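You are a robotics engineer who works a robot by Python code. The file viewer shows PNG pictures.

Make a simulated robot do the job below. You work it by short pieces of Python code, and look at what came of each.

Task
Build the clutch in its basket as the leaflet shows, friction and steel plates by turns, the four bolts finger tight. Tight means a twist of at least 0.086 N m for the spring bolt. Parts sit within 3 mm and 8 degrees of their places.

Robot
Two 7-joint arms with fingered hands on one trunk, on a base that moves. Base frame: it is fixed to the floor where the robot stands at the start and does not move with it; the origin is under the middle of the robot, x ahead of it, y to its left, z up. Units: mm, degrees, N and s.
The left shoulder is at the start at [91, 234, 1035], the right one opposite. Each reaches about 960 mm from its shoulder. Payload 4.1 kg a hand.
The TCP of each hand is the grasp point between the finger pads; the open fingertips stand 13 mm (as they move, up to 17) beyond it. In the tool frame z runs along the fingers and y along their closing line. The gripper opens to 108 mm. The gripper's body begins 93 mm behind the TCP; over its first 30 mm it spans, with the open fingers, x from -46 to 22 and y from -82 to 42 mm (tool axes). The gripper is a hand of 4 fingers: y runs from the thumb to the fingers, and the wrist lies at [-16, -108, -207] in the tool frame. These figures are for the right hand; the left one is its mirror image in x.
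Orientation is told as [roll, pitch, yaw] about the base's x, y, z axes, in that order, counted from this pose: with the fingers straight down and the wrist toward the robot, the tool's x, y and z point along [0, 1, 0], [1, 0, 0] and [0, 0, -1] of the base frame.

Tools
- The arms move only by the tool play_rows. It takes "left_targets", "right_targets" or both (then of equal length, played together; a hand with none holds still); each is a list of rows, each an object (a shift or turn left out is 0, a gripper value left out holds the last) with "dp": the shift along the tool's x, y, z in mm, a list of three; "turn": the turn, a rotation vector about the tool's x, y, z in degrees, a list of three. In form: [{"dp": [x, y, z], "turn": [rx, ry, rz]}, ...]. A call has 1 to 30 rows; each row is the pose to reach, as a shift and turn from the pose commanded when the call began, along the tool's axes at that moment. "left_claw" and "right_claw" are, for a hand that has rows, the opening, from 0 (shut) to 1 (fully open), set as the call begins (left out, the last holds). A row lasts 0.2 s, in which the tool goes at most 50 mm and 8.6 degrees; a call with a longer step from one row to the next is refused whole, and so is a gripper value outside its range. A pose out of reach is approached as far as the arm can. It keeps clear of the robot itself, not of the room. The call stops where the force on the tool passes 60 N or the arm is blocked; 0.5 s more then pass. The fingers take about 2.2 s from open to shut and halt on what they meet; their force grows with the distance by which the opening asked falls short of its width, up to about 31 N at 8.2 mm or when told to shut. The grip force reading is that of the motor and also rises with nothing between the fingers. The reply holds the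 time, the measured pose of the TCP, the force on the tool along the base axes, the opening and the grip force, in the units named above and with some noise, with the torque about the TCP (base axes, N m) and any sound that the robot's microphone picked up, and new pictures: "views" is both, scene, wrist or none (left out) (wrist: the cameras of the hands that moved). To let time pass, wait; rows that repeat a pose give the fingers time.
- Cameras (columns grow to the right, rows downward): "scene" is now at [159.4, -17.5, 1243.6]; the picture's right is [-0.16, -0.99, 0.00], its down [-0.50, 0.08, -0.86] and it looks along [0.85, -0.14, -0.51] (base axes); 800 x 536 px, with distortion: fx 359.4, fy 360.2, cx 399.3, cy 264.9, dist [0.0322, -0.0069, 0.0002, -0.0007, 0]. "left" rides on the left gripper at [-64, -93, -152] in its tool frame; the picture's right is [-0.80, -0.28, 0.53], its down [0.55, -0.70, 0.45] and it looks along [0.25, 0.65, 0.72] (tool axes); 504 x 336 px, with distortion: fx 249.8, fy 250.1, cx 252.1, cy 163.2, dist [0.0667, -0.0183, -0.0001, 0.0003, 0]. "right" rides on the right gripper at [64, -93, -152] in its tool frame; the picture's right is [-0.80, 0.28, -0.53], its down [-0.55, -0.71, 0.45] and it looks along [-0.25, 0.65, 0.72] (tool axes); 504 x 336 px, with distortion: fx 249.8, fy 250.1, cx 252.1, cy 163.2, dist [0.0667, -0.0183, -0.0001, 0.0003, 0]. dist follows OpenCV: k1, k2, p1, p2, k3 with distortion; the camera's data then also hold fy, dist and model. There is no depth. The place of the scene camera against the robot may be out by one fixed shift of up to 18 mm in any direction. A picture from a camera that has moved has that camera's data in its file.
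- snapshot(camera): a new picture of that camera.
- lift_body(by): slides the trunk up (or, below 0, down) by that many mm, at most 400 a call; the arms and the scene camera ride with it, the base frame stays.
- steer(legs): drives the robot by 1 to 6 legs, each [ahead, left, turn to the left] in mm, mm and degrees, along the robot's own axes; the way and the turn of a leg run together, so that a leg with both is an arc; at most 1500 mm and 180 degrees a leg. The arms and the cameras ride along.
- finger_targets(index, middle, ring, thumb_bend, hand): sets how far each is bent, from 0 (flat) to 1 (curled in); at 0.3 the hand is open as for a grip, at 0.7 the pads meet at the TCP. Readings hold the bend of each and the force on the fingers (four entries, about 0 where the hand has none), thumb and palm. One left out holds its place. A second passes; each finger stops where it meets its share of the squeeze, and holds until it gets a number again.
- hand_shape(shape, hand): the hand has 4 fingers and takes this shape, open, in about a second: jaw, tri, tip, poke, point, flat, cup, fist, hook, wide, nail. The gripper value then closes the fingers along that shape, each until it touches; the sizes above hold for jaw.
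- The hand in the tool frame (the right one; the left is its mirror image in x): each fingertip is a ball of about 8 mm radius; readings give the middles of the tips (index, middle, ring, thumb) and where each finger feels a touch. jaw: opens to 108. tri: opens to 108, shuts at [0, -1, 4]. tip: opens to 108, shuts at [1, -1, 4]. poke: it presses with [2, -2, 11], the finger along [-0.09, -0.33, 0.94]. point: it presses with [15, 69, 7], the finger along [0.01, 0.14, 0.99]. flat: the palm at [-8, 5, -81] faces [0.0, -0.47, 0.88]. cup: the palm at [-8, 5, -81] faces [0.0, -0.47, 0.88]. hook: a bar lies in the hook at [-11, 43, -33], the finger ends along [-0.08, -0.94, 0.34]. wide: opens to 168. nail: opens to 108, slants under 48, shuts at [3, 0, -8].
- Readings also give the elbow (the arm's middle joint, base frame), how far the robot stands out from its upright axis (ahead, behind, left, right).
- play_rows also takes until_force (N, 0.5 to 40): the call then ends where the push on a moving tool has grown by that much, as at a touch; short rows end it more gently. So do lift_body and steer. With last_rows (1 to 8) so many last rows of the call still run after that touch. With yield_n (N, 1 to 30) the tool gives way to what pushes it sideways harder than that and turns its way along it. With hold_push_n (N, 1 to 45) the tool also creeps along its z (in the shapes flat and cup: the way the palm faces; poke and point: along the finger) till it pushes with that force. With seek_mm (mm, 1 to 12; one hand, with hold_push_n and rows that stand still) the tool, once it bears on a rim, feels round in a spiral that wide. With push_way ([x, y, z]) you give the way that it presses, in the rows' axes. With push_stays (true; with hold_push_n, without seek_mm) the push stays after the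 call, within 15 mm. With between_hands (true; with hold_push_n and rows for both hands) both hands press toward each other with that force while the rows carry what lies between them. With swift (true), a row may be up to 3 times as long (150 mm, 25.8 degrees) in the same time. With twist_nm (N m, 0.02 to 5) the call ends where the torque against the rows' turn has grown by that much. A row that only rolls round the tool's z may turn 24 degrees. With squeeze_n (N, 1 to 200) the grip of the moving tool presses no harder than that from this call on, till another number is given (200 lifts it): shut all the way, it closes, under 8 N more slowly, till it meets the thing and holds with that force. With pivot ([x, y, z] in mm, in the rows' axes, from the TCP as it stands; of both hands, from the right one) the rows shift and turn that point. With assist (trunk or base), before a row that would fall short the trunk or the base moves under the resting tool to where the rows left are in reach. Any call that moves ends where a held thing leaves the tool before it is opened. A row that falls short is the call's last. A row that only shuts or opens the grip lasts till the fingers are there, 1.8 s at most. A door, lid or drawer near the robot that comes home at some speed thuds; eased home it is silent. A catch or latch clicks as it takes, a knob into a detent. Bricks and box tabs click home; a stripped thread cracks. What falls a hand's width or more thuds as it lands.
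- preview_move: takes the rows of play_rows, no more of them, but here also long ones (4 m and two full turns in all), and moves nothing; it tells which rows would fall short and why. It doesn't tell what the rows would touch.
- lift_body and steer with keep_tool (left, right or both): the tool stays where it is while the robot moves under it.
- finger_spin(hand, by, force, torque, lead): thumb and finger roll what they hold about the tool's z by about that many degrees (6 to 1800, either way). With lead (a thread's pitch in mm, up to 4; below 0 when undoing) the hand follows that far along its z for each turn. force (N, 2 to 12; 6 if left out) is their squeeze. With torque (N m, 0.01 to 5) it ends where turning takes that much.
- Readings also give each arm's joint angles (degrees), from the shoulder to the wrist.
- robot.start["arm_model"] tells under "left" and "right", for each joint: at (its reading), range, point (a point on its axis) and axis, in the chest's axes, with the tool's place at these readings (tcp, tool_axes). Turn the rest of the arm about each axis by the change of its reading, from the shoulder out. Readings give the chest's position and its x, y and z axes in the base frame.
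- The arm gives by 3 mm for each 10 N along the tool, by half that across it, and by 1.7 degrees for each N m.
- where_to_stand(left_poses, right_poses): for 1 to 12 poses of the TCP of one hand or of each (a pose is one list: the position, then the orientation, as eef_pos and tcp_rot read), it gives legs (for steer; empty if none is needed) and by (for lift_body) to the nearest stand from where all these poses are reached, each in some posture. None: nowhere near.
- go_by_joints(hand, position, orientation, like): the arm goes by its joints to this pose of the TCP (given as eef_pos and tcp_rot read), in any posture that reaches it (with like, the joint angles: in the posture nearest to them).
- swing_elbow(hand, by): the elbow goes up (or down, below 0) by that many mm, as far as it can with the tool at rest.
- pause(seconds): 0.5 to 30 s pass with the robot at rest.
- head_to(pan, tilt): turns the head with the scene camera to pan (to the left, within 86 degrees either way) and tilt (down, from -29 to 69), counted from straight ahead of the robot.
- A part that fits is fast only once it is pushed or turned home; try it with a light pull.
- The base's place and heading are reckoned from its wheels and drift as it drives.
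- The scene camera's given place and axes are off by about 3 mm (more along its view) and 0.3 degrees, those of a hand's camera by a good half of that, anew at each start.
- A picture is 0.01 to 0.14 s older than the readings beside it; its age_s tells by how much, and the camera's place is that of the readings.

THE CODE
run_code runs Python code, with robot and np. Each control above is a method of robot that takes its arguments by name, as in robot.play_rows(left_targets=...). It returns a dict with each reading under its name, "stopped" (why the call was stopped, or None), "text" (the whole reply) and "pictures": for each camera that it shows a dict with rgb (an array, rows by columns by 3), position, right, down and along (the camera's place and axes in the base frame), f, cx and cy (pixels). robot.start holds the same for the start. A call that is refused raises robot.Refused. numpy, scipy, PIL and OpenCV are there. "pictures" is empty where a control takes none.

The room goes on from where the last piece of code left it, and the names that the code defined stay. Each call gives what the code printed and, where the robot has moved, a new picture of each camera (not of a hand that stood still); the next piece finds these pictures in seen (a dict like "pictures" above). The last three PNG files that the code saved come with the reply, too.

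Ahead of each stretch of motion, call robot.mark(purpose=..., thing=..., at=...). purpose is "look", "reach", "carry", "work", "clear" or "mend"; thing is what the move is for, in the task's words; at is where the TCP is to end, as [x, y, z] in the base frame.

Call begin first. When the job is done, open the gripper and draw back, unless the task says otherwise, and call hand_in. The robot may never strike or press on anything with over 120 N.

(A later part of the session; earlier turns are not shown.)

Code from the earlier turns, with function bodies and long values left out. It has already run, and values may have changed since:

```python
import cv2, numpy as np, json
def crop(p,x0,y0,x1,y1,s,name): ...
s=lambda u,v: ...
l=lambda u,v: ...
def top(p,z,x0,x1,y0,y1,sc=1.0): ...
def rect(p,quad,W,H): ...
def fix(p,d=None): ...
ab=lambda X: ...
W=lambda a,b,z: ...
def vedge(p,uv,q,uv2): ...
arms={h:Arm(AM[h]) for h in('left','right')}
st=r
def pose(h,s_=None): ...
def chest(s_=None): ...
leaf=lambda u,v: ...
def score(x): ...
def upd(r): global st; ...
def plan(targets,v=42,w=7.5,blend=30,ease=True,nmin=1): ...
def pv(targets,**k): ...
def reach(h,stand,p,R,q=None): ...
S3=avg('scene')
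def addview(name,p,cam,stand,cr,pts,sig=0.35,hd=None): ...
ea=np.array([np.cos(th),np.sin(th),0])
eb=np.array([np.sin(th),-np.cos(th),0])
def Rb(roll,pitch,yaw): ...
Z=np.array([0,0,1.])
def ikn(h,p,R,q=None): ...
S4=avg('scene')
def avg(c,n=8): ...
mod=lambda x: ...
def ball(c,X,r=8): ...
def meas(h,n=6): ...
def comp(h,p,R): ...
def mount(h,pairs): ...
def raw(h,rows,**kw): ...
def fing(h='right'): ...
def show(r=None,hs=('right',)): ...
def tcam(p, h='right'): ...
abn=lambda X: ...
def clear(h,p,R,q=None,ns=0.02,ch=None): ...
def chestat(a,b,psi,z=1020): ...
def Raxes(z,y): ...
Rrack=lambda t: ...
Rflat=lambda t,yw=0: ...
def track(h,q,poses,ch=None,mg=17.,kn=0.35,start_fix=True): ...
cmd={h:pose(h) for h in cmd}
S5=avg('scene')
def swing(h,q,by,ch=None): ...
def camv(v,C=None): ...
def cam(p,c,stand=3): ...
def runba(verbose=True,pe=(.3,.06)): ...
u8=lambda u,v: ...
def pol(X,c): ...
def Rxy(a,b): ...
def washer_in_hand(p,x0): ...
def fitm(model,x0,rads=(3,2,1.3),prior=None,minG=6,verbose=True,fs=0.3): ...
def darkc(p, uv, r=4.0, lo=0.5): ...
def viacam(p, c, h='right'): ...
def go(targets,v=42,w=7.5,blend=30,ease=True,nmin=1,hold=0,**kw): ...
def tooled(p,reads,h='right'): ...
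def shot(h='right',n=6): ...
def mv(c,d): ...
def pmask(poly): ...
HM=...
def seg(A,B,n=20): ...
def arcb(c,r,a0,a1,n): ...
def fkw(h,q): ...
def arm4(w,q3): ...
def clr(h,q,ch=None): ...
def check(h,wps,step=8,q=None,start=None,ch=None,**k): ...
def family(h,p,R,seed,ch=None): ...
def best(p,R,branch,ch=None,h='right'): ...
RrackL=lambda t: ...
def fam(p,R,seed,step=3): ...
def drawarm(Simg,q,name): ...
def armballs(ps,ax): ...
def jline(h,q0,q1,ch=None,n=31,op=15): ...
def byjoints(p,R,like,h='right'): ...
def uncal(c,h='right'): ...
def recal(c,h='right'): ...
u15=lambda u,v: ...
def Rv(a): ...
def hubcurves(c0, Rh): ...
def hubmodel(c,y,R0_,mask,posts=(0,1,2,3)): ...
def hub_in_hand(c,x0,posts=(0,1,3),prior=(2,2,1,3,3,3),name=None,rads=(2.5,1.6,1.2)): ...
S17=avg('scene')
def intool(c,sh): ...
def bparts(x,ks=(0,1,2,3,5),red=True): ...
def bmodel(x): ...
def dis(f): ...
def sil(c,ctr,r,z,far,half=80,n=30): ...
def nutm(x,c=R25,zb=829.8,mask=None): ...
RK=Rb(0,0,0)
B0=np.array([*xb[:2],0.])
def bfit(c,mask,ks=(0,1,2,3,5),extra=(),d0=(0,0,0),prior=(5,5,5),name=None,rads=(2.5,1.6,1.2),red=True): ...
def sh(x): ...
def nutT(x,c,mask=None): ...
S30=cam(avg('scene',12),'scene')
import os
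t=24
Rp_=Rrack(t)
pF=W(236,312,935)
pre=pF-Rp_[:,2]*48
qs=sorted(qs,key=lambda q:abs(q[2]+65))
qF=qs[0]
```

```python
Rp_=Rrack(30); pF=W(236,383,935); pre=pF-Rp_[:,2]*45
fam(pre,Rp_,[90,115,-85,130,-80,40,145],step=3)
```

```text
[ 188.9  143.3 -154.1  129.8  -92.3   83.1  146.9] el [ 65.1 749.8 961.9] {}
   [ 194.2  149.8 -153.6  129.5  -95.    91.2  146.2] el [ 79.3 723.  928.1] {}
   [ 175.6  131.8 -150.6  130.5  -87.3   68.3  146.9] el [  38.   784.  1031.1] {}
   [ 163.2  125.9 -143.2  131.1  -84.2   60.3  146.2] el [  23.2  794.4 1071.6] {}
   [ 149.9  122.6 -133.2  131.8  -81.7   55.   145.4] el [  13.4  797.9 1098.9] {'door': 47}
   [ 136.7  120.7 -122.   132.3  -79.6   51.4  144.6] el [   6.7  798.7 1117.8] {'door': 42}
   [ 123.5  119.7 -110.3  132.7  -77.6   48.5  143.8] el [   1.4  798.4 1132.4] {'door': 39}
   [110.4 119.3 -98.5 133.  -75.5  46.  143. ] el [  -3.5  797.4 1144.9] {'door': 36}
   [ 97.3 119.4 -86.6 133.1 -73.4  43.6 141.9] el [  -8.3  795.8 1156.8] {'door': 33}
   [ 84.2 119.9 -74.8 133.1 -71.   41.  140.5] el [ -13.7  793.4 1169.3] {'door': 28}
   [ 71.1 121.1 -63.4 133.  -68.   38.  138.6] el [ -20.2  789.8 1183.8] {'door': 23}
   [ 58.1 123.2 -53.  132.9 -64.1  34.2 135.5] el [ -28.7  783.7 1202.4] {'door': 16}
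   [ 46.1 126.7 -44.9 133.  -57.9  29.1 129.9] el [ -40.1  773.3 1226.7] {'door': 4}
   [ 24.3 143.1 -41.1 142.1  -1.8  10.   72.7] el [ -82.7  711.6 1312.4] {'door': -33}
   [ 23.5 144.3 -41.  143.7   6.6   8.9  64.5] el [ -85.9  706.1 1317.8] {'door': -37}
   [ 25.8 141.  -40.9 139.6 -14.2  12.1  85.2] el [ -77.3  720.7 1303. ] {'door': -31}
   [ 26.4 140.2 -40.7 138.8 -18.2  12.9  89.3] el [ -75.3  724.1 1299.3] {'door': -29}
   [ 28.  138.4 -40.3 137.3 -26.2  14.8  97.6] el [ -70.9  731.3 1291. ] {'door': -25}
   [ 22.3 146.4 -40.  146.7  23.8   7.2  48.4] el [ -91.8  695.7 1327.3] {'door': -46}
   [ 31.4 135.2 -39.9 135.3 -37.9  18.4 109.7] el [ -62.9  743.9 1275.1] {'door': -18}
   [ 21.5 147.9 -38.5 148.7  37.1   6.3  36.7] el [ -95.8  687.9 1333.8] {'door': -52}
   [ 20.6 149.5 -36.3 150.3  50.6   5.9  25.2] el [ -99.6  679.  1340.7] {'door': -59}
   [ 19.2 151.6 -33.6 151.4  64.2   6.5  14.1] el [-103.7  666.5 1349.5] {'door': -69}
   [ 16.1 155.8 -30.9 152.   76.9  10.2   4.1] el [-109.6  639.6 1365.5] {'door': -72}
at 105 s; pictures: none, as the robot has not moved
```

```python
PB={'F1':312,'F2':336,'F3':359.5,'F4':383,'S1':407,'S2':431,'S3':455}
PC=(264.5,887.)
def slerpR(A,B,u): return A@Rot.from_rotvec(u*Rot.from_matrix(A.T@B).as_rotvec()).as_matrix()
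def plateclr(wps,start,others,ctr=(0,0,61.5),r=64,skip=0,**k):
    rows=sample([start]+wps,v=8,w=1.5,ease=False,blend=k.get('blend',30)); worst={}
    th_=np.radians(np.arange(0,360,10)); D=np.array(ctr)+r*np.c_[np.cos(th_),0*th_,np.sin(th_)]
    for i,(p,R) in enumerate(rows):
        if i<skip: continue
        P=abn(p+D@R.T); d=dict(leaf=obst(P)['leaf'].min())
        for o in others:
            rr=np.hypot(P[:,0]-PC[0],P[:,2]-PC[1])-(64 if o[0]=='F' else 56)
            d[o]=np.hypot(np.maximum(rr,0),P[:,1]-PB[o]).min()
        d['base']=boxd(P,(208,300,820),(335,468,860)).min() if i>8 else 99
        for kk,v in d.items(): worst[kk]=min(worst.get(kk,999),int(v))
    print('plate',worst)
def carry_wps(p,R,pe,Re):
    a_,b_,z_=ab(p)
    R2=Rrack(52)
    return [(p+[0,0,48],R),(W(a_+62,b_+(401-b_)*0.1,1028),R2),(W(430,(b_+2*401)/3,1005),slerpR(R2,Re,0.62)),(pe-ea*12+[0,0,12],Re),(pe,Re)]
pe=W(550,401.4,932); Re=Rflat(8)
for nm,oth,seed in [('F4',['F3','S1'],[110.4,119.3,-98.5,133.,-75.5,46.,143.]),('S3',['S2'],[110.2,129.8,-110.,128.5,-68.7,43.6,120.])]:
    p=W(235.5,PB[nm],937); R=Rrack(30)
    F=sorted(family('right',p,R,seed),key=lambda q:abs(q[2]+100)+abs(q[1]-120)); q0=F[0]
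    wps=carry_wps(p,R,pe,Re)
    print(nm); qe=check('right',wps+[(W(550,401.4,876),Re)],q=q0,start=(p,R),step=8); plateclr(wps,(p,R),oth)
```

```text
F4
0 [235.5 383.  948.8] [103.5 117.4 -98.3 130.8 -76.7  40.3 140.2] 0 el [   6.   791.9 1151.2] {'rack': 34}
8 [ 271.3  384.  1009.8] [107.5 117.8 -93.2 128.8 -82.3  41.6 140.1] 0 el [   3.3  792.7 1152.1] {'door': 18}
16 [ 319.3  386.5 1024.2] [107.3 114.3 -92.7 124.9 -89.3  41.  131.3] 0 el [  23.   781.7 1159.6] {'door': 10}
24 [ 358.9  389.5 1017.3] [106.5 108.  -93.3 118.5 -89.7  47.4 115.7] 0 el [  57.2  759.  1170.6] {'door': 6}
32 [ 398.4  392.6 1010.5] [106.  102.  -94.2 112.6 -92.8  53.2 101.9] 0 el [  87.5  734.4 1178.8] {'door': 1}
40 [440.7 395.6 998.8] [105.1  96.3 -96.  106.9 -98.1  57.2  89.3] 0 el [ 115.   708.2 1183.4] {'rack': 37, 'door': -1}
48 [493.2 398.7 969.3] [ 102.5   89.9  -99.3  100.3 -105.8   57.4   78. ] 0 el [ 144.8  677.  1180.6] {'rack': 43, 'door': -3}
56 [547.  401.4 923.1] [  98.1   82.9 -102.9   92.4 -114.3   54.    70.5] 0 el [ 175.5  642.1 1166.5] {'rack': 41, 'door': 1, 'bench': 47}
60 [550.  401.4 876. ] [  94.    80.7 -104.1   92.  -118.8   50.8   75.6] 0 el [ 186.6  632.9 1150.5] {'rack': 13, 'door': 17, 'bench': 0}
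worst {'leaf': 72, 'rack': 13, 'door': -7, 'post': 202, 'bench': 0} err 0.0 dq 2.2 end q [  94.    80.7 -104.1   92.  -118.8   50.8   75.6] el [ 186.6  632.9 1150.5]
plate {'leaf': 90, 'F3': 23, 'S1': 21, 'base': 27}
S3
0 [235.5 455.  948.8] [ 97.7 129.2 -98.5 128.6 -63.2  41.  117.4] 0 el [ -68.4  817.4 1138. ] {'rack': 38, 'door': 45}
8 [ 271.3  451.9 1009.8] [100.7 128.9 -92.3 126.6 -68.1  39.8 118.3] 0 el [ -65.1  816.9 1137.4] {'door': 13}
16 [ 319.3  444.6 1024.2] [100.4 123.4 -90.7 123.2 -77.3  37.8 113.6] 0 el [ -31.4  806.2 1147.4] {'door': 16}
24 [ 358.9  435.4 1017.3] [ 99.8 114.8 -89.  117.7 -83.3  45.5 105.1] 0 el [  19.8  783.  1160.3] {'door': 12}
32 [ 398.4  426.3 1010.5] [ 99.6 106.8 -88.6 112.5 -89.8  52.5  95.8] 0 el [  64.4  755.2 1168.6] {'door': 10}
40 [440.7 417.3 998.8] [ 99.1  99.4 -89.7 107.2 -97.2  57.6  85.9] 0 el [ 103.4  723.9 1172.8] {'rack': 37, 'door': 7}
48 [493.2 408.7 969.3] [  97.1   91.5  -92.7  100.6 -106.3   58.7   76.2] 0 el [ 141.5  687.2 1169.3] {'rack': 43, 'door': 11}
56 [547.  401.4 923.1] [  93.4   83.5  -96.4   92.6 -115.4   56.2   69.2] 0 el [ 176.5  647.7 1154.1] {'rack': 41, 'door': 13, 'bench': 47}
60 [550.  401.4 876. ] [  89.5   81.3  -97.6   92.2 -119.8   52.9   74. ] 0 el [ 186.6  639.6 1137.9] {'rack': 13, 'door': 30, 'bench': 0}
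worst {'leaf': 72, 'rack': 13, 'door': 6, 'post': 202, 'bench': 0} err 0.0 dq 2.0 end q [  89.5   81.3  -97.6   92.2 -119.8   52.9   74. ] el [ 186.6  639.6 1137.9]
plate {'leaf': 90, 'S2': 19, 'base': 27}
at 105 s; pictures: none, as the robot has not moved
```

```python
c_,Rc_=chest(); print(c_,Rc_)
import io,contextlib
def quiet(f,*a,**k):
    s_=io.StringIO()
    with contextlib.redirect_stdout(s_): o=f(*a,**k)
    return o,s_.getvalue()
def qat(p,R,seed,q3,ch=None):
    F=family('right',p,R,seed,ch); return sorted(F,key=lambda q:abs(q[2]-q3)+0.3*abs(q[0]-90))[0]
for dz in (0,-50,-100):
  ch_=(c_+[0,0,dz],Rc_)
  for q3 in (-85,-70):
    for nm,oth,seed in [('F4',['F3','S1'],[110.4,119.3,-98.5,133.,-75.5,46.,143.]),('S3',['S2'],[110.2,129.8,-110.,128.5,-68.7,43.6,120.]),('F1',[],[89.9,103.5,-80.5,131.2,-90.4,41.4,162.4])]:
        p=W(235.5,PB[nm],937); R=Rrack(30); q0=qat(p,R,seed,q3,ch_)
        wps=carry_wps(p,R,pe,Re)
        o,tx=quiet(check,'right',wps+[(W(550,401.4,876),Re)],q=q0,start=(p,R),step=100,ch=ch_)
        print(dz,nm,np.round(q0).tolist(),tx.strip().split('\n')[-1])
```

```text
[ 299.2 -260.2 1025.1] [[ 0.6 -0.8  0. ]
 [ 0.8  0.6  0. ]
 [-0.   0.   1. ]]
0 F4 [89.0, 117.0, -87.0, 131.0, -76.0, 37.0, 140.0] worst {'leaf': 72, 'rack': 13, 'door': 6, 'post': 202, 'bench': 0} err 0.0 dq 2.2 end q [  84.9   81.7  -91.1   92.3 -120.7   55.    72.4] el [ 186.5  645.6 1125.2]
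0 S3 [76.0, 130.0, -85.0, 130.0, -54.0, 31.0, 109.0] worst {'leaf': 72, 'rack': 13, 'door': 9, 'post': 202, 'bench': 0} err 0.0 dq 2.0 end q [  73.    81.5  -74.3   92.6 -123.4   60.1   68.3] el [ 185.9  657.5 1091.7]
0 F1 [94.0, 104.0, -85.0, 131.0, -90.0, 41.0, 162.0] worst {'leaf': 62, 'rack': 13, 'door': -1, 'post': 202, 'bench': 0} err 0.0 dq 3.1 end q [  87.8   81.5  -95.2   92.2 -120.1   53.7   73.4] el [ 186.5  641.9 1133.2]
0 F4 [72.0, 118.0, -71.0, 131.0, -74.0, 34.0, 138.0] worst {'leaf': 72, 'rack': 13, 'door': 6, 'post': 202, 'bench': 0} err 0.0 dq 2.2 end q [  72.8   81.5  -74.    92.6 -123.4   60.2   68.2] el [ 185.9  657.7 1091.1]
0 S3 [51.0, 134.0, -70.0, 133.0, -34.0, 22.0, 90.0] worst {'leaf': 72, 'rack': 13, 'door': -1, 'post': 202, 'bench': 0} err 0.0 dq 3.1 end q [  53.2   76.9  -44.9   92.9 -129.6   69.8   59.8] el [ 183.4  667.6 1023.2]
0 F1 [82.0, 103.0, -71.0, 131.0, -90.0, 43.0, 162.0] worst {'leaf': 62, 'rack': 13, 'door': 4, 'post': 202, 'bench': 0} err 0.0 dq 3.1 end q [  78.9   81.8  -82.6   92.5 -122.    57.6   70.3] el [ 186.3  652.1 1108.6]
-50 F4 [93.0, 118.0, -82.0, 129.0, -70.0, 44.0, 139.0] worst {'leaf': 72, 'rack': 13, 'door': 22, 'post': 202, 'bench': 0} err 0.0 dq 2.1 end q [  87.7   83.7  -88.    92.  -116.3   58.8   66.9] el [ 178.2  652.7 1089.2]
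-50 S3 [91.0, 129.0, -87.0, 127.0, -57.0, 44.0, 117.0] worst {'leaf': 72, 'rack': 13, 'door': 12, 'post': 202, 'bench': 0} err 0.0 dq 1.9 end q [  84.8   83.7  -84.1   92.1 -117.    60.    66.1] el [ 178.7  655.1 1081.6]
-50 F1 [103.0, 104.0, -86.0, 128.0, -82.0, 47.0, 158.0] worst {'leaf': 62, 'rack': 13, 'door': 22, 'post': 202, 'bench': 0} err 0.0 dq 2.9 end q [  94.    83.3  -96.9   91.8 -114.8   55.9   68.6] el [ 176.9  646.3 1105.8]
-50 F4 [80.0, 118.0, -70.0, 129.0, -68.0, 42.0, 137.0] worst {'leaf': 72, 'rack': 13, 'door': 21, 'post': 202, 'bench': 0} err 0.0 dq 2.0 end q [  78.6   83.4  -75.4   92.2 -118.6   62.7   64.4] el [ 179.9  659.8 1064.9]
-50 S3 [66.0, 133.0, -70.0, 128.0, -44.0, 35.0, 105.0] worst {'leaf': 72, 'rack': 13, 'door': 12, 'post': 202, 'bench': 0} err 0.0 dq 2.0 end q [  67.1   81.7  -58.8   92.4 -122.    68.    60.8] el [ 182.   665.8 1030.5]
-50 F1 [87.0, 104.0, -68.0, 128.0, -82.0, 48.0, 158.0] worst {'leaf': 62, 'rack': 13, 'door': 26, 'post': 202, 'bench': 0} err 0.0 dq 2.9 end q [  82.3   83.6  -80.5   92.1 -117.7   61.1   65.4] el [ 179.2  657.2 1074.8]
-100 F4 [106.0, 116.0, -86.0, 125.0, -67.0, 53.0, 139.0] worst {'leaf': 72, 'rack': 13, 'door': 34, 'post': 202, 'bench': 0} err 0.0 dq 2.2 end q [  96.6   84.7  -93.5   90.6 -110.8   60.2   62.9] el [ 169.3  651.7 1066.9]
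-100 S3 [102.0, 127.0, -86.0, 123.0, -58.0, 55.0, 122.0] worst {'leaf': 72, 'rack': 13, 'door': 12, 'post': 202, 'bench': 0} err 0.0 dq 1.9 end q [  93.3   84.9  -88.8   90.7 -111.7   61.7   62.3] el [ 170.7  654.3 1058.5]
-100 F1 [107.0, 104.0, -83.0, 125.0, -76.0, 53.0, 155.0] worst {'leaf': 62, 'rack': 13, 'door': 40, 'post': 202, 'bench': 0} err 0.0 dq 2.8 end q [  97.2   84.7  -94.4   90.6 -110.6   59.9   63.1] el [ 169.   651.2 1068.4]
-100 F4 [89.0, 117.0, -69.0, 125.0, -64.0, 51.0, 138.0] worst {'leaf': 72, 'rack': 13, 'door': 33, 'post': 202, 'bench': 0} err 0.0 dq 2.1 end q [  84.5   84.7  -76.6   90.9 -114.2   65.6   60.4] el [ 174.3  659.8 1036.1]
-100 S3 [80.0, 130.0, -70.0, 123.0, -49.0, 48.0, 115.0] worst {'leaf': 72, 'rack': 13, 'door': 12, 'post': 202, 'bench': 0} err 0.0 dq 2.0 end q [  76.9   83.8  -65.7   91.  -116.5   69.    58.5] el [ 177.6  663.2 1015.2]
-100 F1 [95.0, 104.0, -70.0, 124.0, -76.0, 54.0, 155.0] worst {'leaf': 62, 'rack': 13, 'door': 43, 'post': 202, 'bench': 0} err 0.0 dq 2.7 end q [  88.4   84.9  -82.    90.8 -113.1   63.9   61.2] el [ 172.7  657.7 1046. ]
at 105 s; pictures: none, as the robot has not moved
```

```python
print(st['text'])
print(ab(np.array(st['left_eef_pos'])),ab(np.array(st['left_elbow'])) if 'left_elbow' in st else [k for k in st])
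ch_=(c_+[0,0,-100],Rc_)
print(clr('left',st['left_joint angles'],ch_)[0], clr('right',st['right_joint angles'],ch_)[0])
```

```text
t: 105.4
left_eef_pos: [460.2, 294.8, 1052.2]
left_tcp_rot: [0.3, -0.1, 37.1]
left_contact_force: [0.0, -0.1, 0.5]
left_moment: [-0.02, 0.01, -0.01]
left_grip_width: 107.8
left_finger_force: 0.1
left_shape: jaw
left_bend: [0.3, 0.3, 0.3, 0.3]
left_finger forces: [0.0, 0.0, 0.0, 0.1, 0.0, 0.0]
left_fingertips: [[-9.4, 61.4, 3.9], [9.6, 61.6, 3.9], [27.8, 61.8, -0.2], [7.2, -60.6, 2.0]]
left_joint angles: [78.4, 76.3, -38.8, 133.4, 86.1, -89.4, 61.2]
left_elbow: [57.0, 313.3, 1118.2]
right_eef_pos: [1196.3, 12.1, 880.2]
right_tcp_rot: [0.1, -0.1, 23.9]
right_contact_force: [0.9, 0.1, 0.2]
right_moment: [-0.01, -0.04, 0.0]
right_grip_width: 17.2
right_finger_force: 5.4
right_shape: tip
right_bend: [0.62, 1.0, 1.0, 0.62]
right_finger forces: [5.2, 0.1, 0.1, 0.1, 4.2, 0.1]
right_fingertips: [[0.0, 16.2, 4.2], [-9.1, -3.4, -61.6], [-26.9, -4.9, -69.7], [-0.2, -18.5, 2.6]]
right_touch: [[0.2, 11.4, 5.7], -, -, [-0.8, -11.2, 3.6]]
right_joint angles: [72.5, 71.0, -59.8, 55.3, -108.4, 64.5, -149.0]
right_elbow: [917.9, -327.9, 1069.1]
right joints allow a turn about the tool's z of: [70.0, -10.0]
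trunk travel left (down, up): [-532.0, 408.0]
robot x, y, heading: [296.1, -261.2, 52.0]
stands out: [816.0, 289.0, 616.0, 617.0]
chest position: [299.2, -260.2, 1025.1]
chest axes: [[0.6159, 0.7878, -0.004], [-0.7878, 0.6159, 0.0007], [0.0031, 0.0027, 1.0]]
head pan, tilt: [-42.0, 35.0]
heard: snap
stopped in row 3 (right hand): the force on the tool changed by as much as was asked; the commanded pose now lies on the row's line, as far along as the tool got
[  51.4 -155.4 1052.2] [-309.5 -336.3 1118.2]
{'leaf': 416, 'rack': 439, 'door': 572, 'post': 898, 'bench': 212} {'leaf': 68, 'rack': 70, 'door': 198, 'post': 113, 'bench': -9}
at 105 s; pictures: none, as the robot has not moved
```

```python
p0=cmd['right'][0].copy()
robot.mark(purpose='clear',thing='nut',at=[float(p0[0]),float(p0[1]),930.])
raw('right',[{'dp':[0,0,0]}],right_claw=0.29)
go({'right':[(np.array([p0[0],p0[1],932.]),cmd['right'][1])]},v=20)
show()
R31=shot()
d31=bfit(R31,HM)
cs=[circ([*(B0+d31)[:2],z_+d31[2]],11.83,60) for z_ in (868.6,881.1)]
overlay(R31,cs,s=9,name='a.png',pad=40);
```

```text
t 108.1 stopped None base [296.1, -261.2, 52.0] chest z 1025.1
  right [1195.9, 12.6, 932.7] [0.1, 0.1, 23.9] ab [608.7 401.6 932.7] F [-0.2, -0.9, 0.3] Fm None M [0.02, 0.01, -0.02] w 32.8 0.0 ff [0.1, 0.0, 0.0, 0.1, 0.0, 0.0]
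    tips [[-0.1, 23.9, 4.0], [-10.8, -3.5, -50.8], [-26.8, -7.6, -59.8], [-2.0, -23.7, 3.2]] touch None q [77.4, 71.2, -59.2, 53.1, -107.8, 69.2, -151.8] el [ 219.4  594.5 1092.4]
  ["right joints allow a turn about the tool's z of: [70.0, -10.0]"]
fit [0.45, -0.44, -0.74] sd [0.11, 0.1, 0.36] n [10, 10, 10, 10, 10, 10, 7, 5, 0, 0, 14, 4] med 0.21
at 108 s; pictures: scene, right, a.png
```

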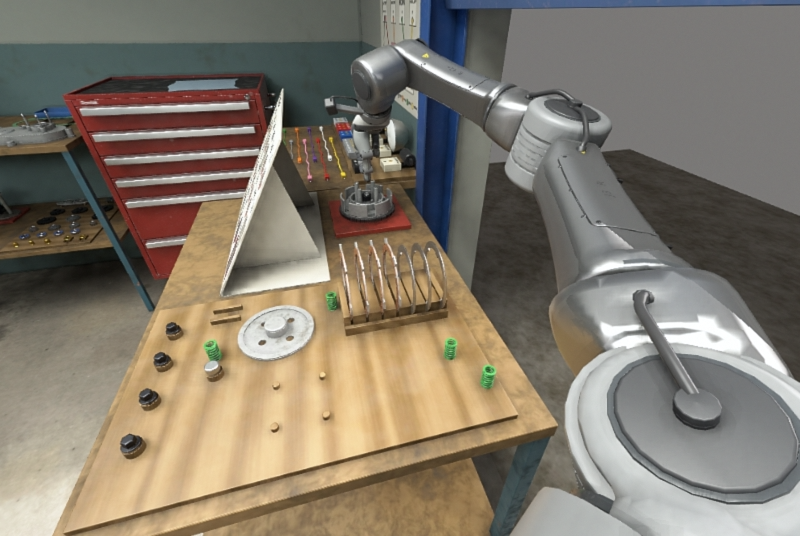

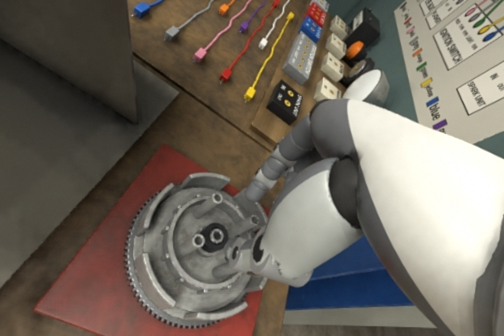

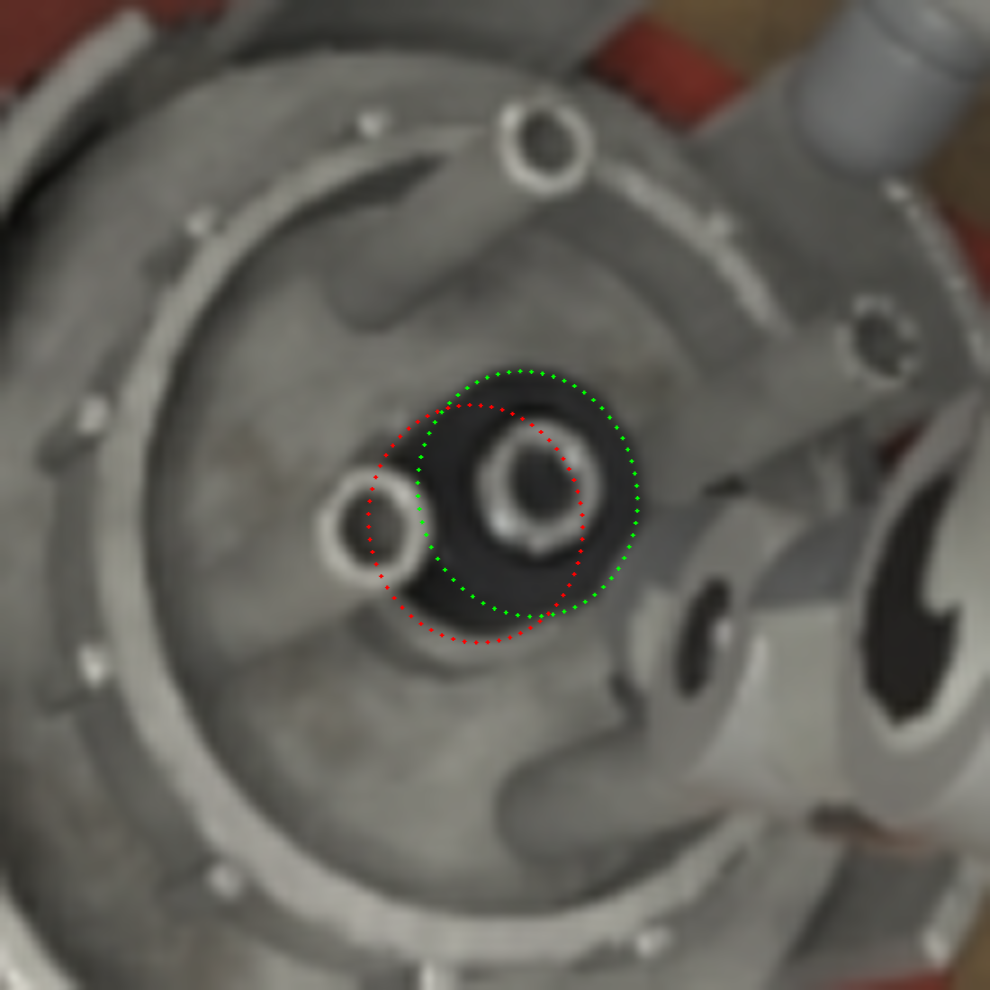

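```python
Rp_=Rrack(30); pF=W(235.5,383,937); pre=pF-Rp_[:,2]*45
qF=qat(pre,Rp_,[106,116,-86,125,-67,53,139],-80,ch_); print(qF,clr('right',qF,ch_)[0])
for a_,b_,z_,yw in [(560,405,975,5),(480,410,985,10),(420,410,990,15)]:
    q1=qat(W(a_,b_,z_),Rb(0,0,yw),st['right_joint angles'],-60,ch_)
    print(q1,clr('right',q1,ch_)[0]); jline('right',q1,qF,ch=ch_,op=5)
```

```text
[110.  116.  -81.  124.5 -64.5  60.2 142.6] {'leaf': 181, 'rack': 63, 'door': 51, 'post': 424, 'bench': 124}
[  91.1   75.7  -61.7   54.6 -102.6   80.5 -158.6] {'leaf': 79, 'rack': 107, 'door': 68, 'post': 131, 'bench': 98}
dev 119 sink 0 {'leaf': 79, 'rack': 63, 'door': 14, 'post': 131, 'bench': 98} mid [ 460.9  360.6 1187.3]
[  88.7   86.   -59.1   74.4  -97.7   83.2 -153.1] {'leaf': 96, 'rack': 120, 'door': 45, 'post': 170, 'bench': 101}
dev 91 sink 0 {'leaf': 96, 'rack': 63, 'door': 20, 'post': 170, 'bench': 101} mid [ 406.5  363.1 1163.9]
[  90.6   92.9  -61.4   86.2  -91.8   82.5 -151.4] {'leaf': 117, 'rack': 90, 'door': 32, 'post': 215, 'bench': 106}
dev 77 sink 0 {'leaf': 98, 'rack': 57, 'door': 22, 'post': 215, 'bench': 106} mid [ 370.   363.1 1150.8]
at 108 s; pictures: none, as the robot has not moved
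```

```python
def jdet(q0,q1,ch=None,n=11):
    c,Rc=ch or chest()
    for u in np.linspace(0,1,n):
        q=np.array(q0)*(1-u)+np.array(q1)*u; p,R,ps,ax=arms['right'].fk(q); p=c+Rc@p; R=Rc@R
        hb,hr=handballs('right'); B,br=armballs(c+ps@Rc.T,ax@Rc.T)
        dh=(obst(abn(p+hb@R.T))['door']-hr); da=(obst(abn(B))['door']-br)
        print(round(u,1),ab(p),'wrist',ab(c+Rc@ps[5]),'el',ab(c+Rc@ps[3]),'hand',int(dh.min()),'arm',int(da.min()),da.argmin(),len(da))
q1=qat(W(480,410,985),Rb(0,0,10),st['right_joint angles'],-60,ch_); jdet(q1,qF,ch_)
for a_,b_,z_,yw,q3 in [(480,390,960,10,-60),(440,380,965,10,-60),(400,370,970,15,-60),(480,390,960,10,-50)]:
    q1=qat(W(a_,b_,z_),Rb(0,0,yw),st['right_joint angles'],q3,ch_)
    for q3e in (-80,-65):
        qF=qat(pre,Rp_,[106,116,-86,125,-67,53,139],q3e,ch_)
        print(a_,b_,z_,q3,q3e,end=' '); jline('right',q1,qF,ch=ch_,op=5)
```

```text
0.0 [480.  410.  985.1] wrist [ 376.3  444.7 1192.1] el [ 164.   663.1 1059.9] hand 100 arm 45 15 20
0.1 [ 463.7  384.  1005.1] wrist [ 350.4  447.4 1199.9] el [ 150.6  677.  1067.6] hand 95 arm 36 15 20
0.2 [ 449.8  364.9 1026.5] wrist [ 324.6  450.8 1204.7] el [ 136.4  690.7 1073.7] hand 91 arm 28 15 20
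0.3 [ 437.   355.4 1046. ] wrist [ 298.8  454.8 1206.7] el [ 121.6  704.2 1078.2] hand 86 arm 23 15 20
0.4 [ 423.3  355.5 1059.5] wrist [ 273.2  459.4 1206.2] el [ 106.3  717.5 1080.9] hand 82 arm 20 15 20
0.5 [ 406.4  363.4 1063.9] wrist [ 247.7  464.4 1203.4] el [  90.6  730.4 1082. ] hand 77 arm 20 15 20
0.6 [ 383.9  375.4 1057.5] wrist [ 222.5  469.6 1198.6] el [  74.7  742.8 1081.3] hand 68 arm 22 15 20
0.7 [ 353.4  386.8 1041.2] wrist [ 197.5  475.1 1191.9] el [  58.6  754.8 1078.9] hand 70 arm 27 15 20
0.8 [ 314.   393.3 1018.7] wrist [ 172.7  480.6 1183.7] el [  42.5  766.2 1074.8] hand 68 arm 34 15 20
0.9 [266.3 392.3 995.1] wrist [ 148.   486.  1174.1] el [  26.4  776.9 1069. ] hand 68 arm 42 16 20
1.0 [213. 383. 976.] wrist [ 123.5  491.2 1163.4] el [  10.5  786.8 1061.5] hand 69 arm 51 16 20
480 390 960 -60 -80 dev 93 sink 0 {'leaf': 68, 'rack': 58, 'door': 30, 'post': 185, 'bench': 99} mid [ 404.9  354.1 1150.9]
480 390 960 -60 -65 dev 86 sink 0 {'leaf': 68, 'rack': 53, 'door': 37, 'post': 185, 'bench': 99} mid [ 405.6  355.4 1143.6]
440 380 965 -60 -80 dev 80 sink 0 {'leaf': 65, 'rack': 52, 'door': 33, 'post': 219, 'bench': 101} mid [ 381.1  351.7 1142.3]
440 380 965 -60 -65 dev 74 sink 0 {'leaf': 65, 'rack': 47, 'door': 39, 'post': 219, 'bench': 101} mid [ 381.3  352.3 1135.7]
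400 370 970 -60 -80 dev 71 sink 0 {'leaf': 67, 'rack': 48, 'door': 36, 'post': 256, 'bench': 105} mid [ 357.2  346.6 1136.4]
400 370 970 -60 -65 dev 66 sink 0 {'leaf': 67, 'rack': 43, 'door': 41, 'post': 256, 'bench': 105} mid [ 357.2  346.7 1131. ]
480 390 960 -50 -80 dev 100 sink 0 {'leaf': 68, 'rack': 61, 'door': 28, 'post': 185, 'bench': 94} mid [ 404.4  351.5 1157.2]
480 390 960 -50 -65 dev 92 sink 0 {'leaf': 68, 'rack': 56, 'door': 34, 'post': 185, 'bench': 94} mid [ 405.1  353.3 1149.4]
at 108 s; pictures: none, as the robot has not moved
```

```python
wps=[(W(580,400,955),Rb(0,0,2)),(W(480,392,962),Rb(0,0,10))]
check('right',wps,step=100)
robot.mark(purpose='reach',thing='friction plate',at=[float(v) for v in pF])
go({'right':wps},v=36,right_claw=0.045)
r=robot.lift_body(by=-100,keep_tool='right'); upd(r); show()
cmd['right']=pose('right')
print(st['left_eef_pos'],clr('right',st['right_joint angles'])[0])
qF=qat(pre,Rp_,[106,116,-86,125,-67,53,139],-72); print(qF)
jline('right',np.array(st['right_joint angles']),qF,op=5)
```

```text
0 [600.  401.5 939. ] [  77.6   72.4  -59.1   55.5 -107.6   70.2 -151.1] 0 el [ 215.   601.2 1095.7] {}
11 [480. 392. 962.] [  74.1   86.7  -56.7   85.2 -101.6   72.8 -143.7] 0 el [ 164.5  680.2 1117.9] {'door': 38}
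worst {'leaf': 58, 'rack': 105, 'door': 38, 'post': 121, 'bench': 150} err 0.0 dq 2.9 end q [  74.1   86.7  -56.7   85.2 -101.6   72.8 -143.7] el [ 164.5  680.2 1117.9]
t 112.0 stopped None base [296.1, -261.2, 52.0] chest z 926.2
  right [1074.7, -30.2, 961.9] [-0.2, 0.1, 34.0] ab [480.6 391.4 961.9] F [-0.1, -0.1, -0.4] Fm None M [-0.02, 0.01, 0.05] w 7.4 0.0 ff [0.0, 0.0, 0.0, 0.1, 0.0, 0.1]
    tips [[1.1, 9.2, 3.9], [-10.2, -4.4, -51.3], [-27.7, -7.5, -59.9], [2.1, -10.3, 2.7]] touch None q [84.1, 84.7, -54.9, 77.6, -100.2, 83.2, -149.9] el [ 170.2  659.3 1050.1]
[460.5, 293.1, 951.5] {'leaf': 71, 'rack': 103, 'door': 68, 'post': 186, 'bench': 98}
[101.2 116.6 -73.1 124.6 -63.3  59.  141.7]
dev 91 sink 0 {'leaf': 71, 'rack': 13, 'door': 31, 'post': 186, 'bench': 98} mid [ 402.5  354.7 1050.9]
at 112 s; pictures: scene, right, left
```

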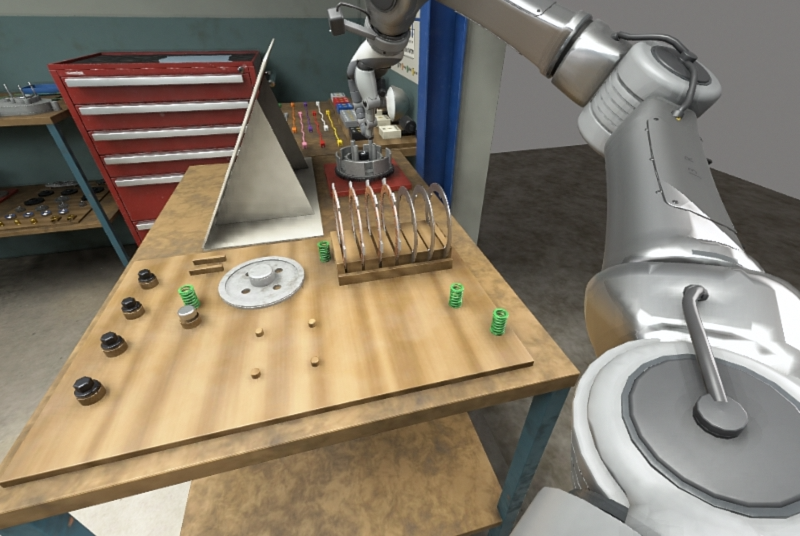

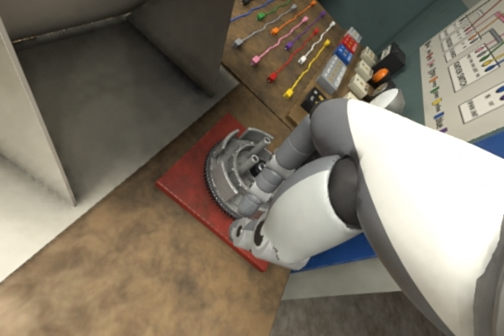

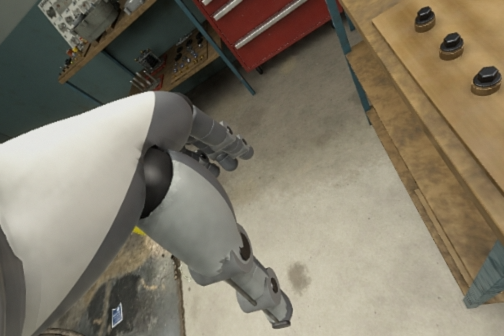

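```python
S32=cam(avg('scene',12),'scene'); print(ab(S32['position']))
byjoints(pre,Rp_,qF); show()
R33=shot(); S33=cam(avg('scene',12),'scene')
crop(R33,60,120,400,336,4,'a.png'); crop(S33,300,90,480,290,6,'b.png');
```

```text
[-186.5  282.6 1140.2]
t 117.2 stopped None base [296.1, -261.2, 52.0] chest z 924.8
  right [826.5, -131.4, 976.3] [-30.0, 0.0, 114.0] ab [212.6 382.9 976.3] F [0.3, -0.6, 0.3] Fm None M [-0.02, 0.02, 0.02] w 7.4 0.1 ff [0.1, 0.0, 0.0, 0.0, 0.0, 0.0]
    tips [[1.1, 9.2, 3.9], [-10.2, -4.4, -51.3], [-27.7, -7.5, -59.9], [2.1, -10.3, 2.7]] touch None q [95.1, 117.1, -66.6, 124.6, -62.0, 58.6, 141.4] el [   2.9  786.1 1066.4]
at 117 s; pictures: scene, right, a.png, b.png
```

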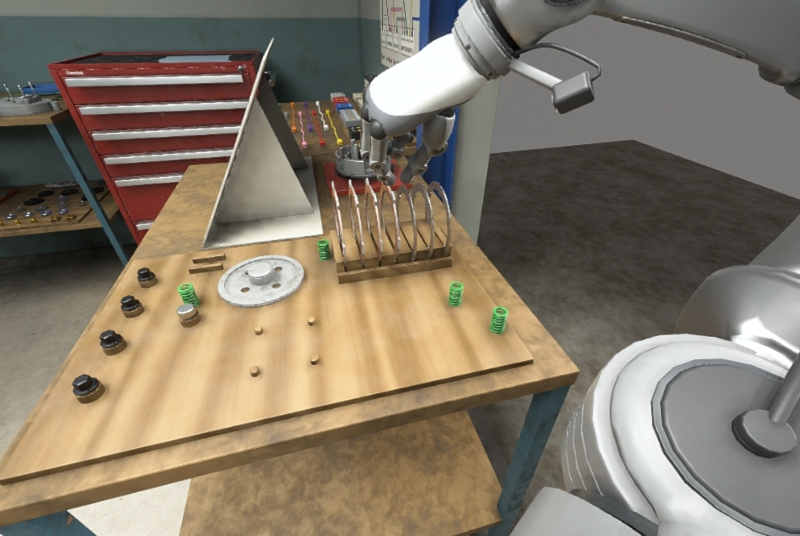

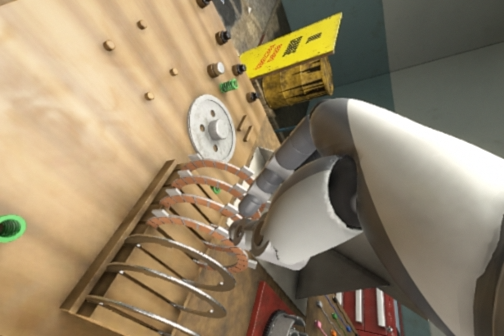

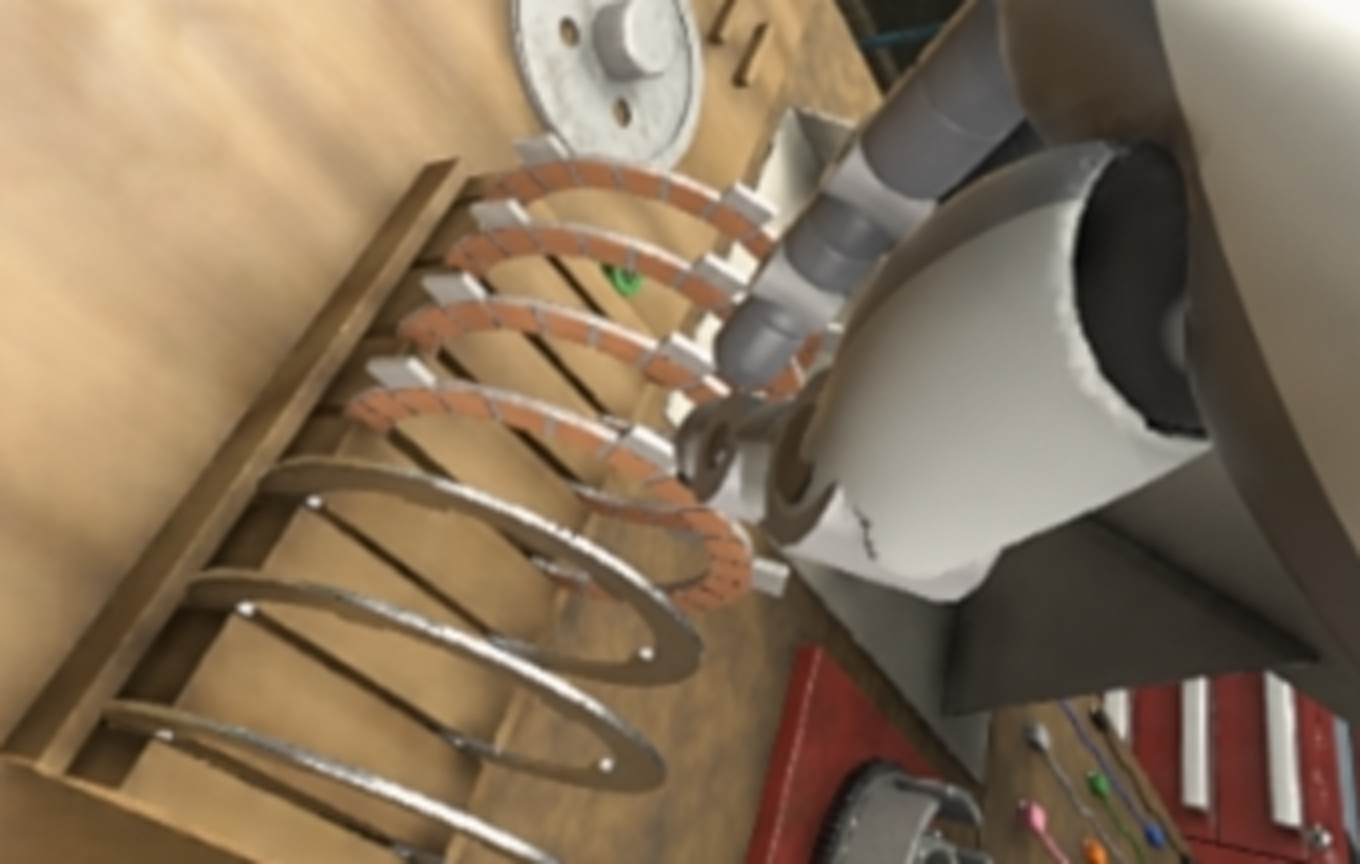

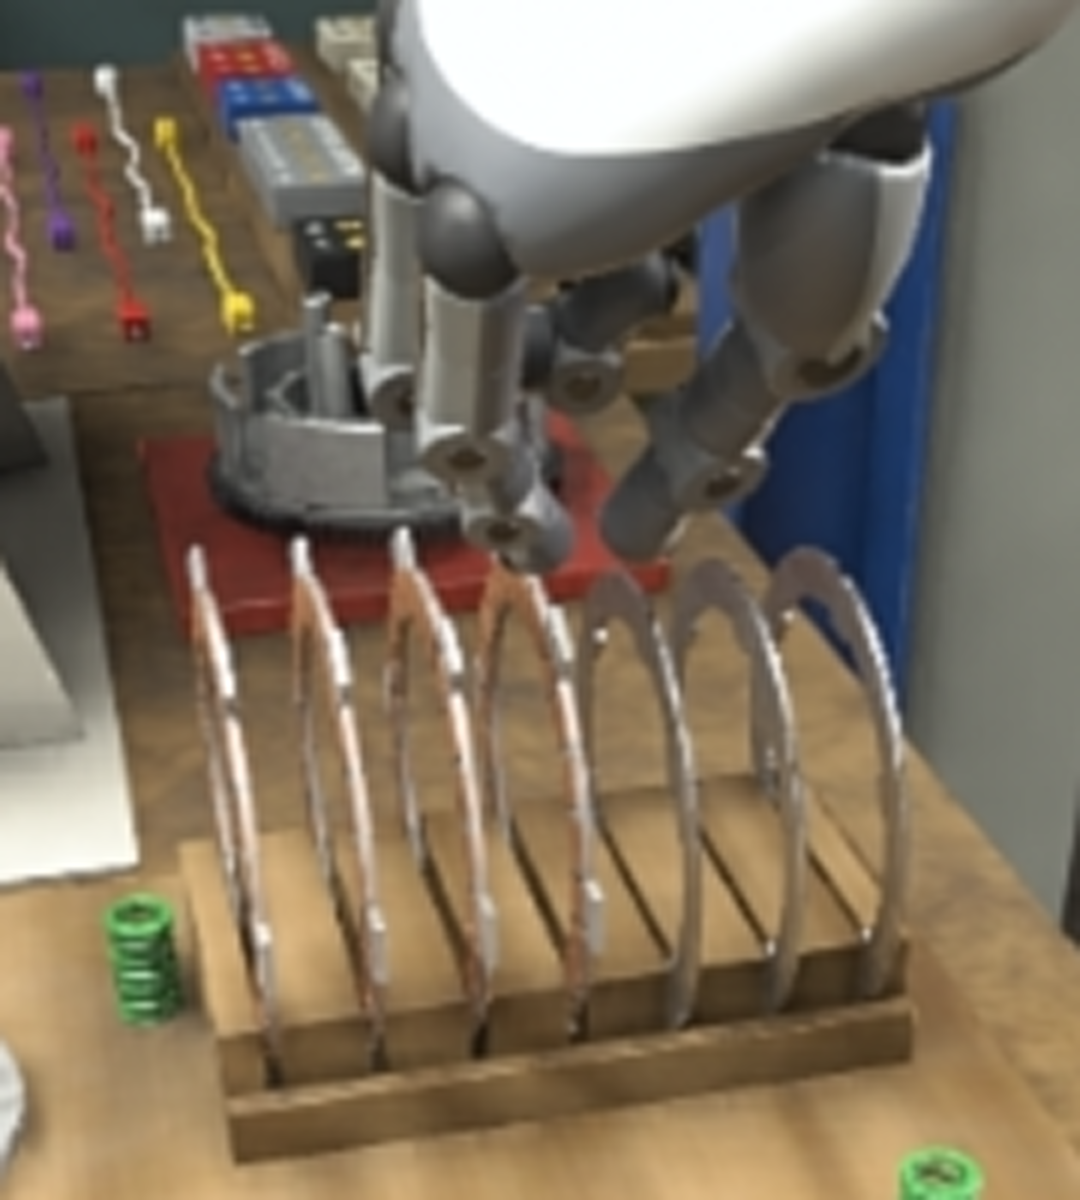

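```python
def pframe(a,b,z,yaw=0,lean=0):
    # plate frame: u along +a, v up, n to the right
    Rr_=Rot.from_rotvec(np.radians(yaw)*Z).as_matrix()@Rot.from_rotvec(np.radians(lean)*ea).as_matrix()
    return W(a,b,z),Rr_@np.array([ea,Z,eb]).T
def ring(c,M,r,n_,a0=0,a1=360,n=72):
    t=np.radians(np.linspace(a0,a1,n)); return c+np.c_[r*np.cos(t),r*np.sin(t),n_+0*t]@M.T
def tabpts(c,M,ang_,r0,r1,hw,n_,n=6):
    u=np.array([np.cos(np.radians(ang_)),np.sin(np.radians(ang_)),0]);v=np.array([-u[1],u[0],0]);N=np.array([0,0,n_])
    f=lambda r,w: c+M@(r*u+w*v+N)
    return [seg(f(r0+1,hw),f(r1-.7,hw),4),seg(f(r1,hw-1),f(r1,-hw+1),n),seg(f(r1-.7,-hw),f(r0+1,-hw),4)]
def drawplates(c,side,box,s,name,PP):
    cs=[]
    for k_,(a_,b_,z_,yw,ln,rot) in PP.items():
        ctr,M=pframe(a_,b_,z_,yw,ln); th_=side*(1.5 if k_[0]=='F' else .8)
        L=[ring(ctr,M,55,th_),ring(ctr,M,45 if k_[0]=='F' else 44,th_)]
        if k_[0]=='F': L+=sum([tabpts(ctr,M,rot+60*j,55,63,8,th_) for j in range(6)],[])
        cs.append(np.concatenate(L))
    overlay(c,cs,box=box,s=s,name=name)
PP={k_:[264.5,b_,887,0,0,0] for k_,b_ in PB.items()}
drawplates(R33,1,(75,145,270,336),6,'a.png',PP)
drawplates(S32,-1,(322,168,462,290),8,'b.png',PP)
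```

```text
at 117 s; pictures: a.png, b.png
```

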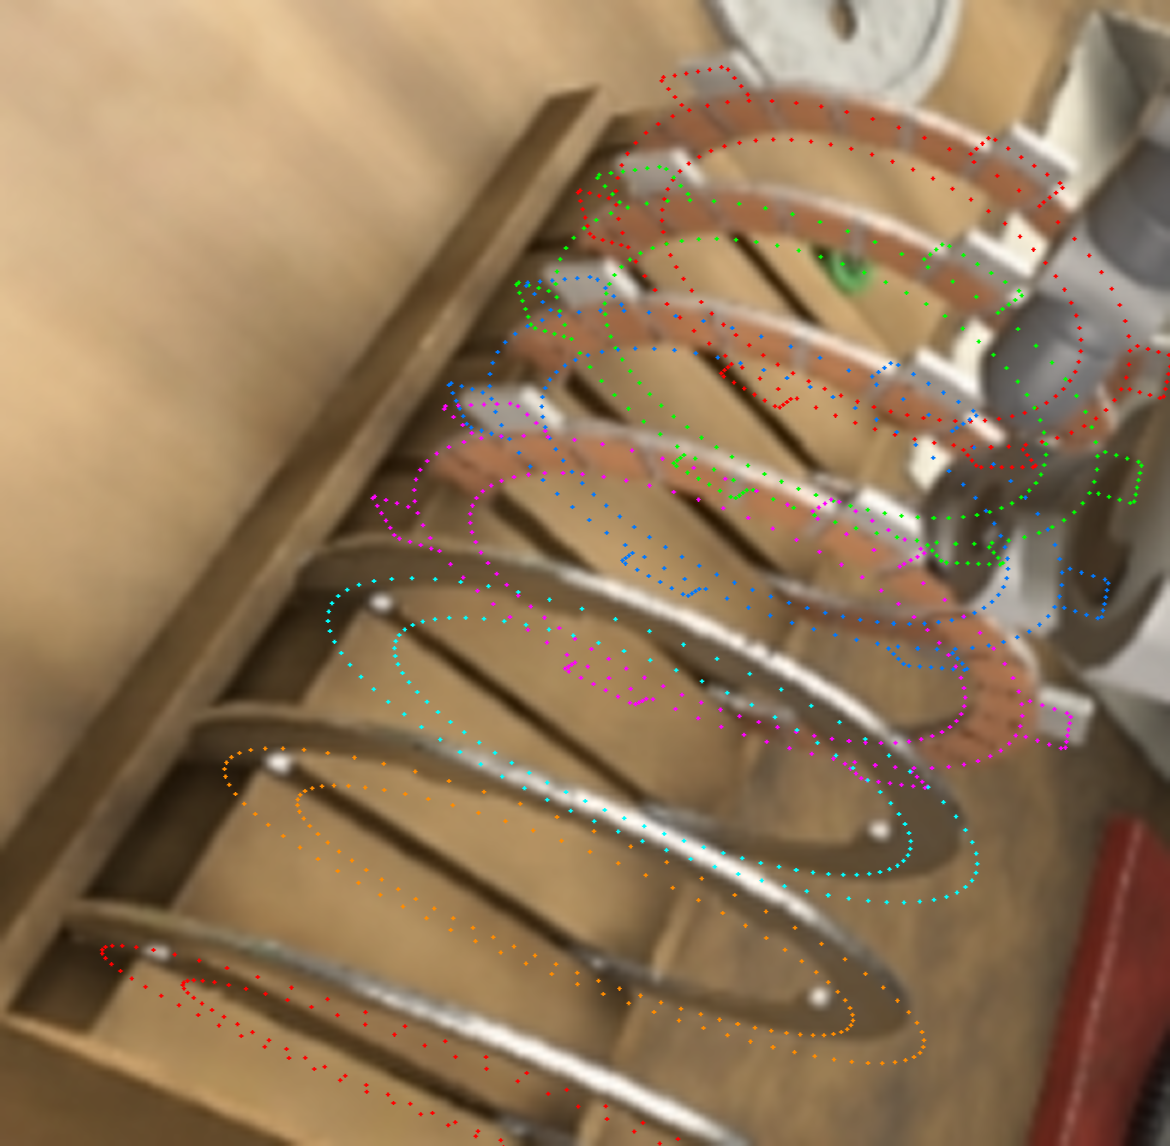

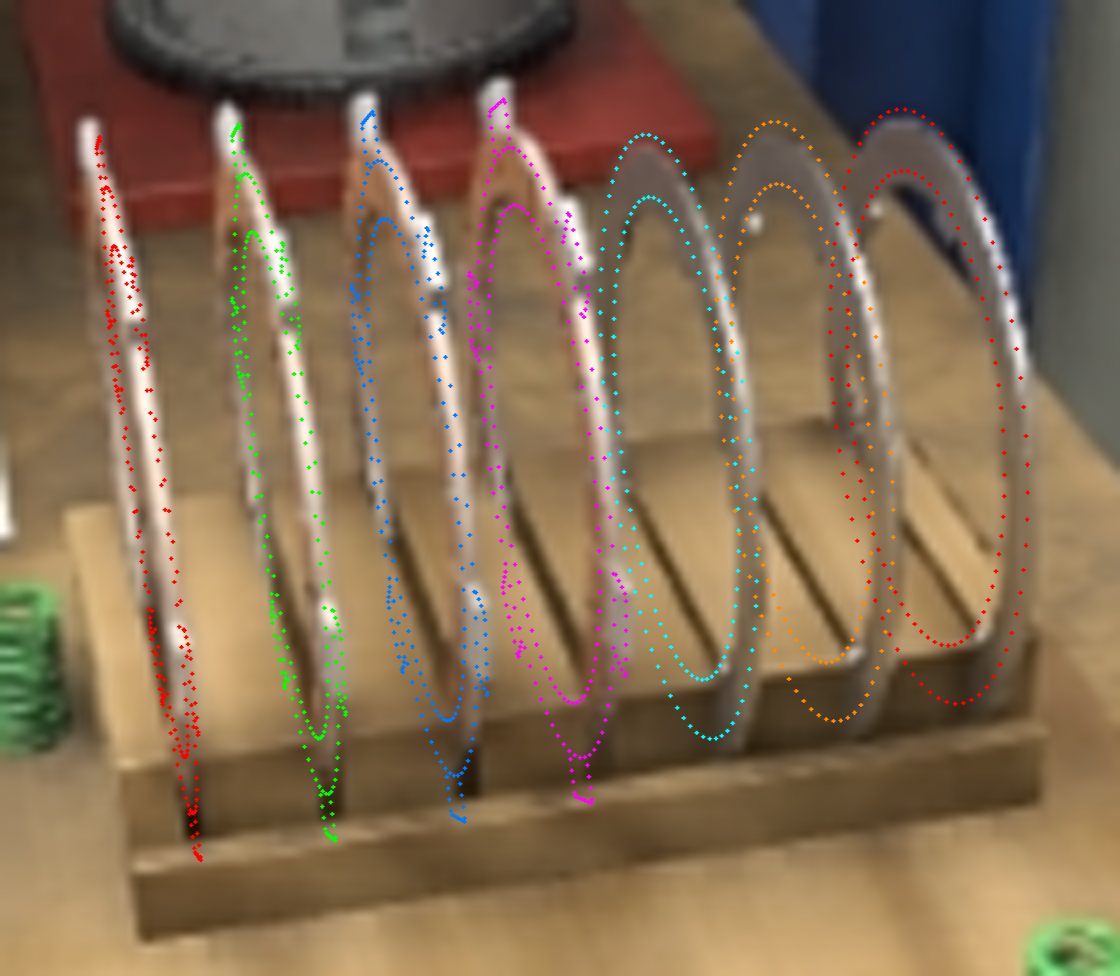

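```python
uR=lambda u,v: un(u,v,75,145,6); uS=lambda u,v: un(u,v,322,168,8); uS0=lambda u,v: un(u,v,325,225,9)
top_={'F1':((1045,150),(130,285),(183,385)),'F2':((1002,255),(282,265),(337,358)),'F3':((950,372),(432,250),(484,338)),'F4':((890,512),(577,235),(630,318))}
near_={'F1':((752,72),(180,675),(236,765)),'F2':((692,168),(335,655),(385,735)),'F3':((622,278),(480,640),(533,712)),'F4':((543,410),(620,625),(675,690))}
for k_ in top_:
    for D in (top_,near_):
        X,e=tri((R33,*uR(*D[k_][0])),(S32,*uS(*D[k_][1])),(S30,*uS0(*D[k_][2]))); print(k_,ab(X),e,end='   ')
    print()
X,e=tri((R33,*uR(1082,722)),(S32,*uS(498,88)),(S30,*uS0(547,125))); print('far tab F4',ab(X),e)
print(ab(R33['tp']),ab(R33['position']))
im=crop(R33,150,190,270,300,10,'a.png')
```

```text
F1 [234.5 309.5 942.9] [0.2, 0.2, 0.4]   F1 [206.3 308.7 890. ] [3.8, 1.6, 2.2]   
F2 [234.3 333.8 943.5] [0.4, 0.4, 0.2]   F2 [206.  333.2 890.4] [3.5, 2.1, 1.4]   
F3 [233.6 357.8 943.5] [0.8, 0.5, 0.3]   F3 [206.2 357.3 889.6] [3.4, 2.1, 1.4]   
F4 [233.9 381.9 943.1] [1.2, 0.8, 0.4]   F4 [208.  381.4 887.7] [3.4, 2.0, 1.5]   
far tab F4 [296.9 382.1 943.5] [0.4, 0.7, 0.5]
[212.6 383.3 976.3] [  79.3  475.  1077.5]
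at 117 s; pictures: a.png
```

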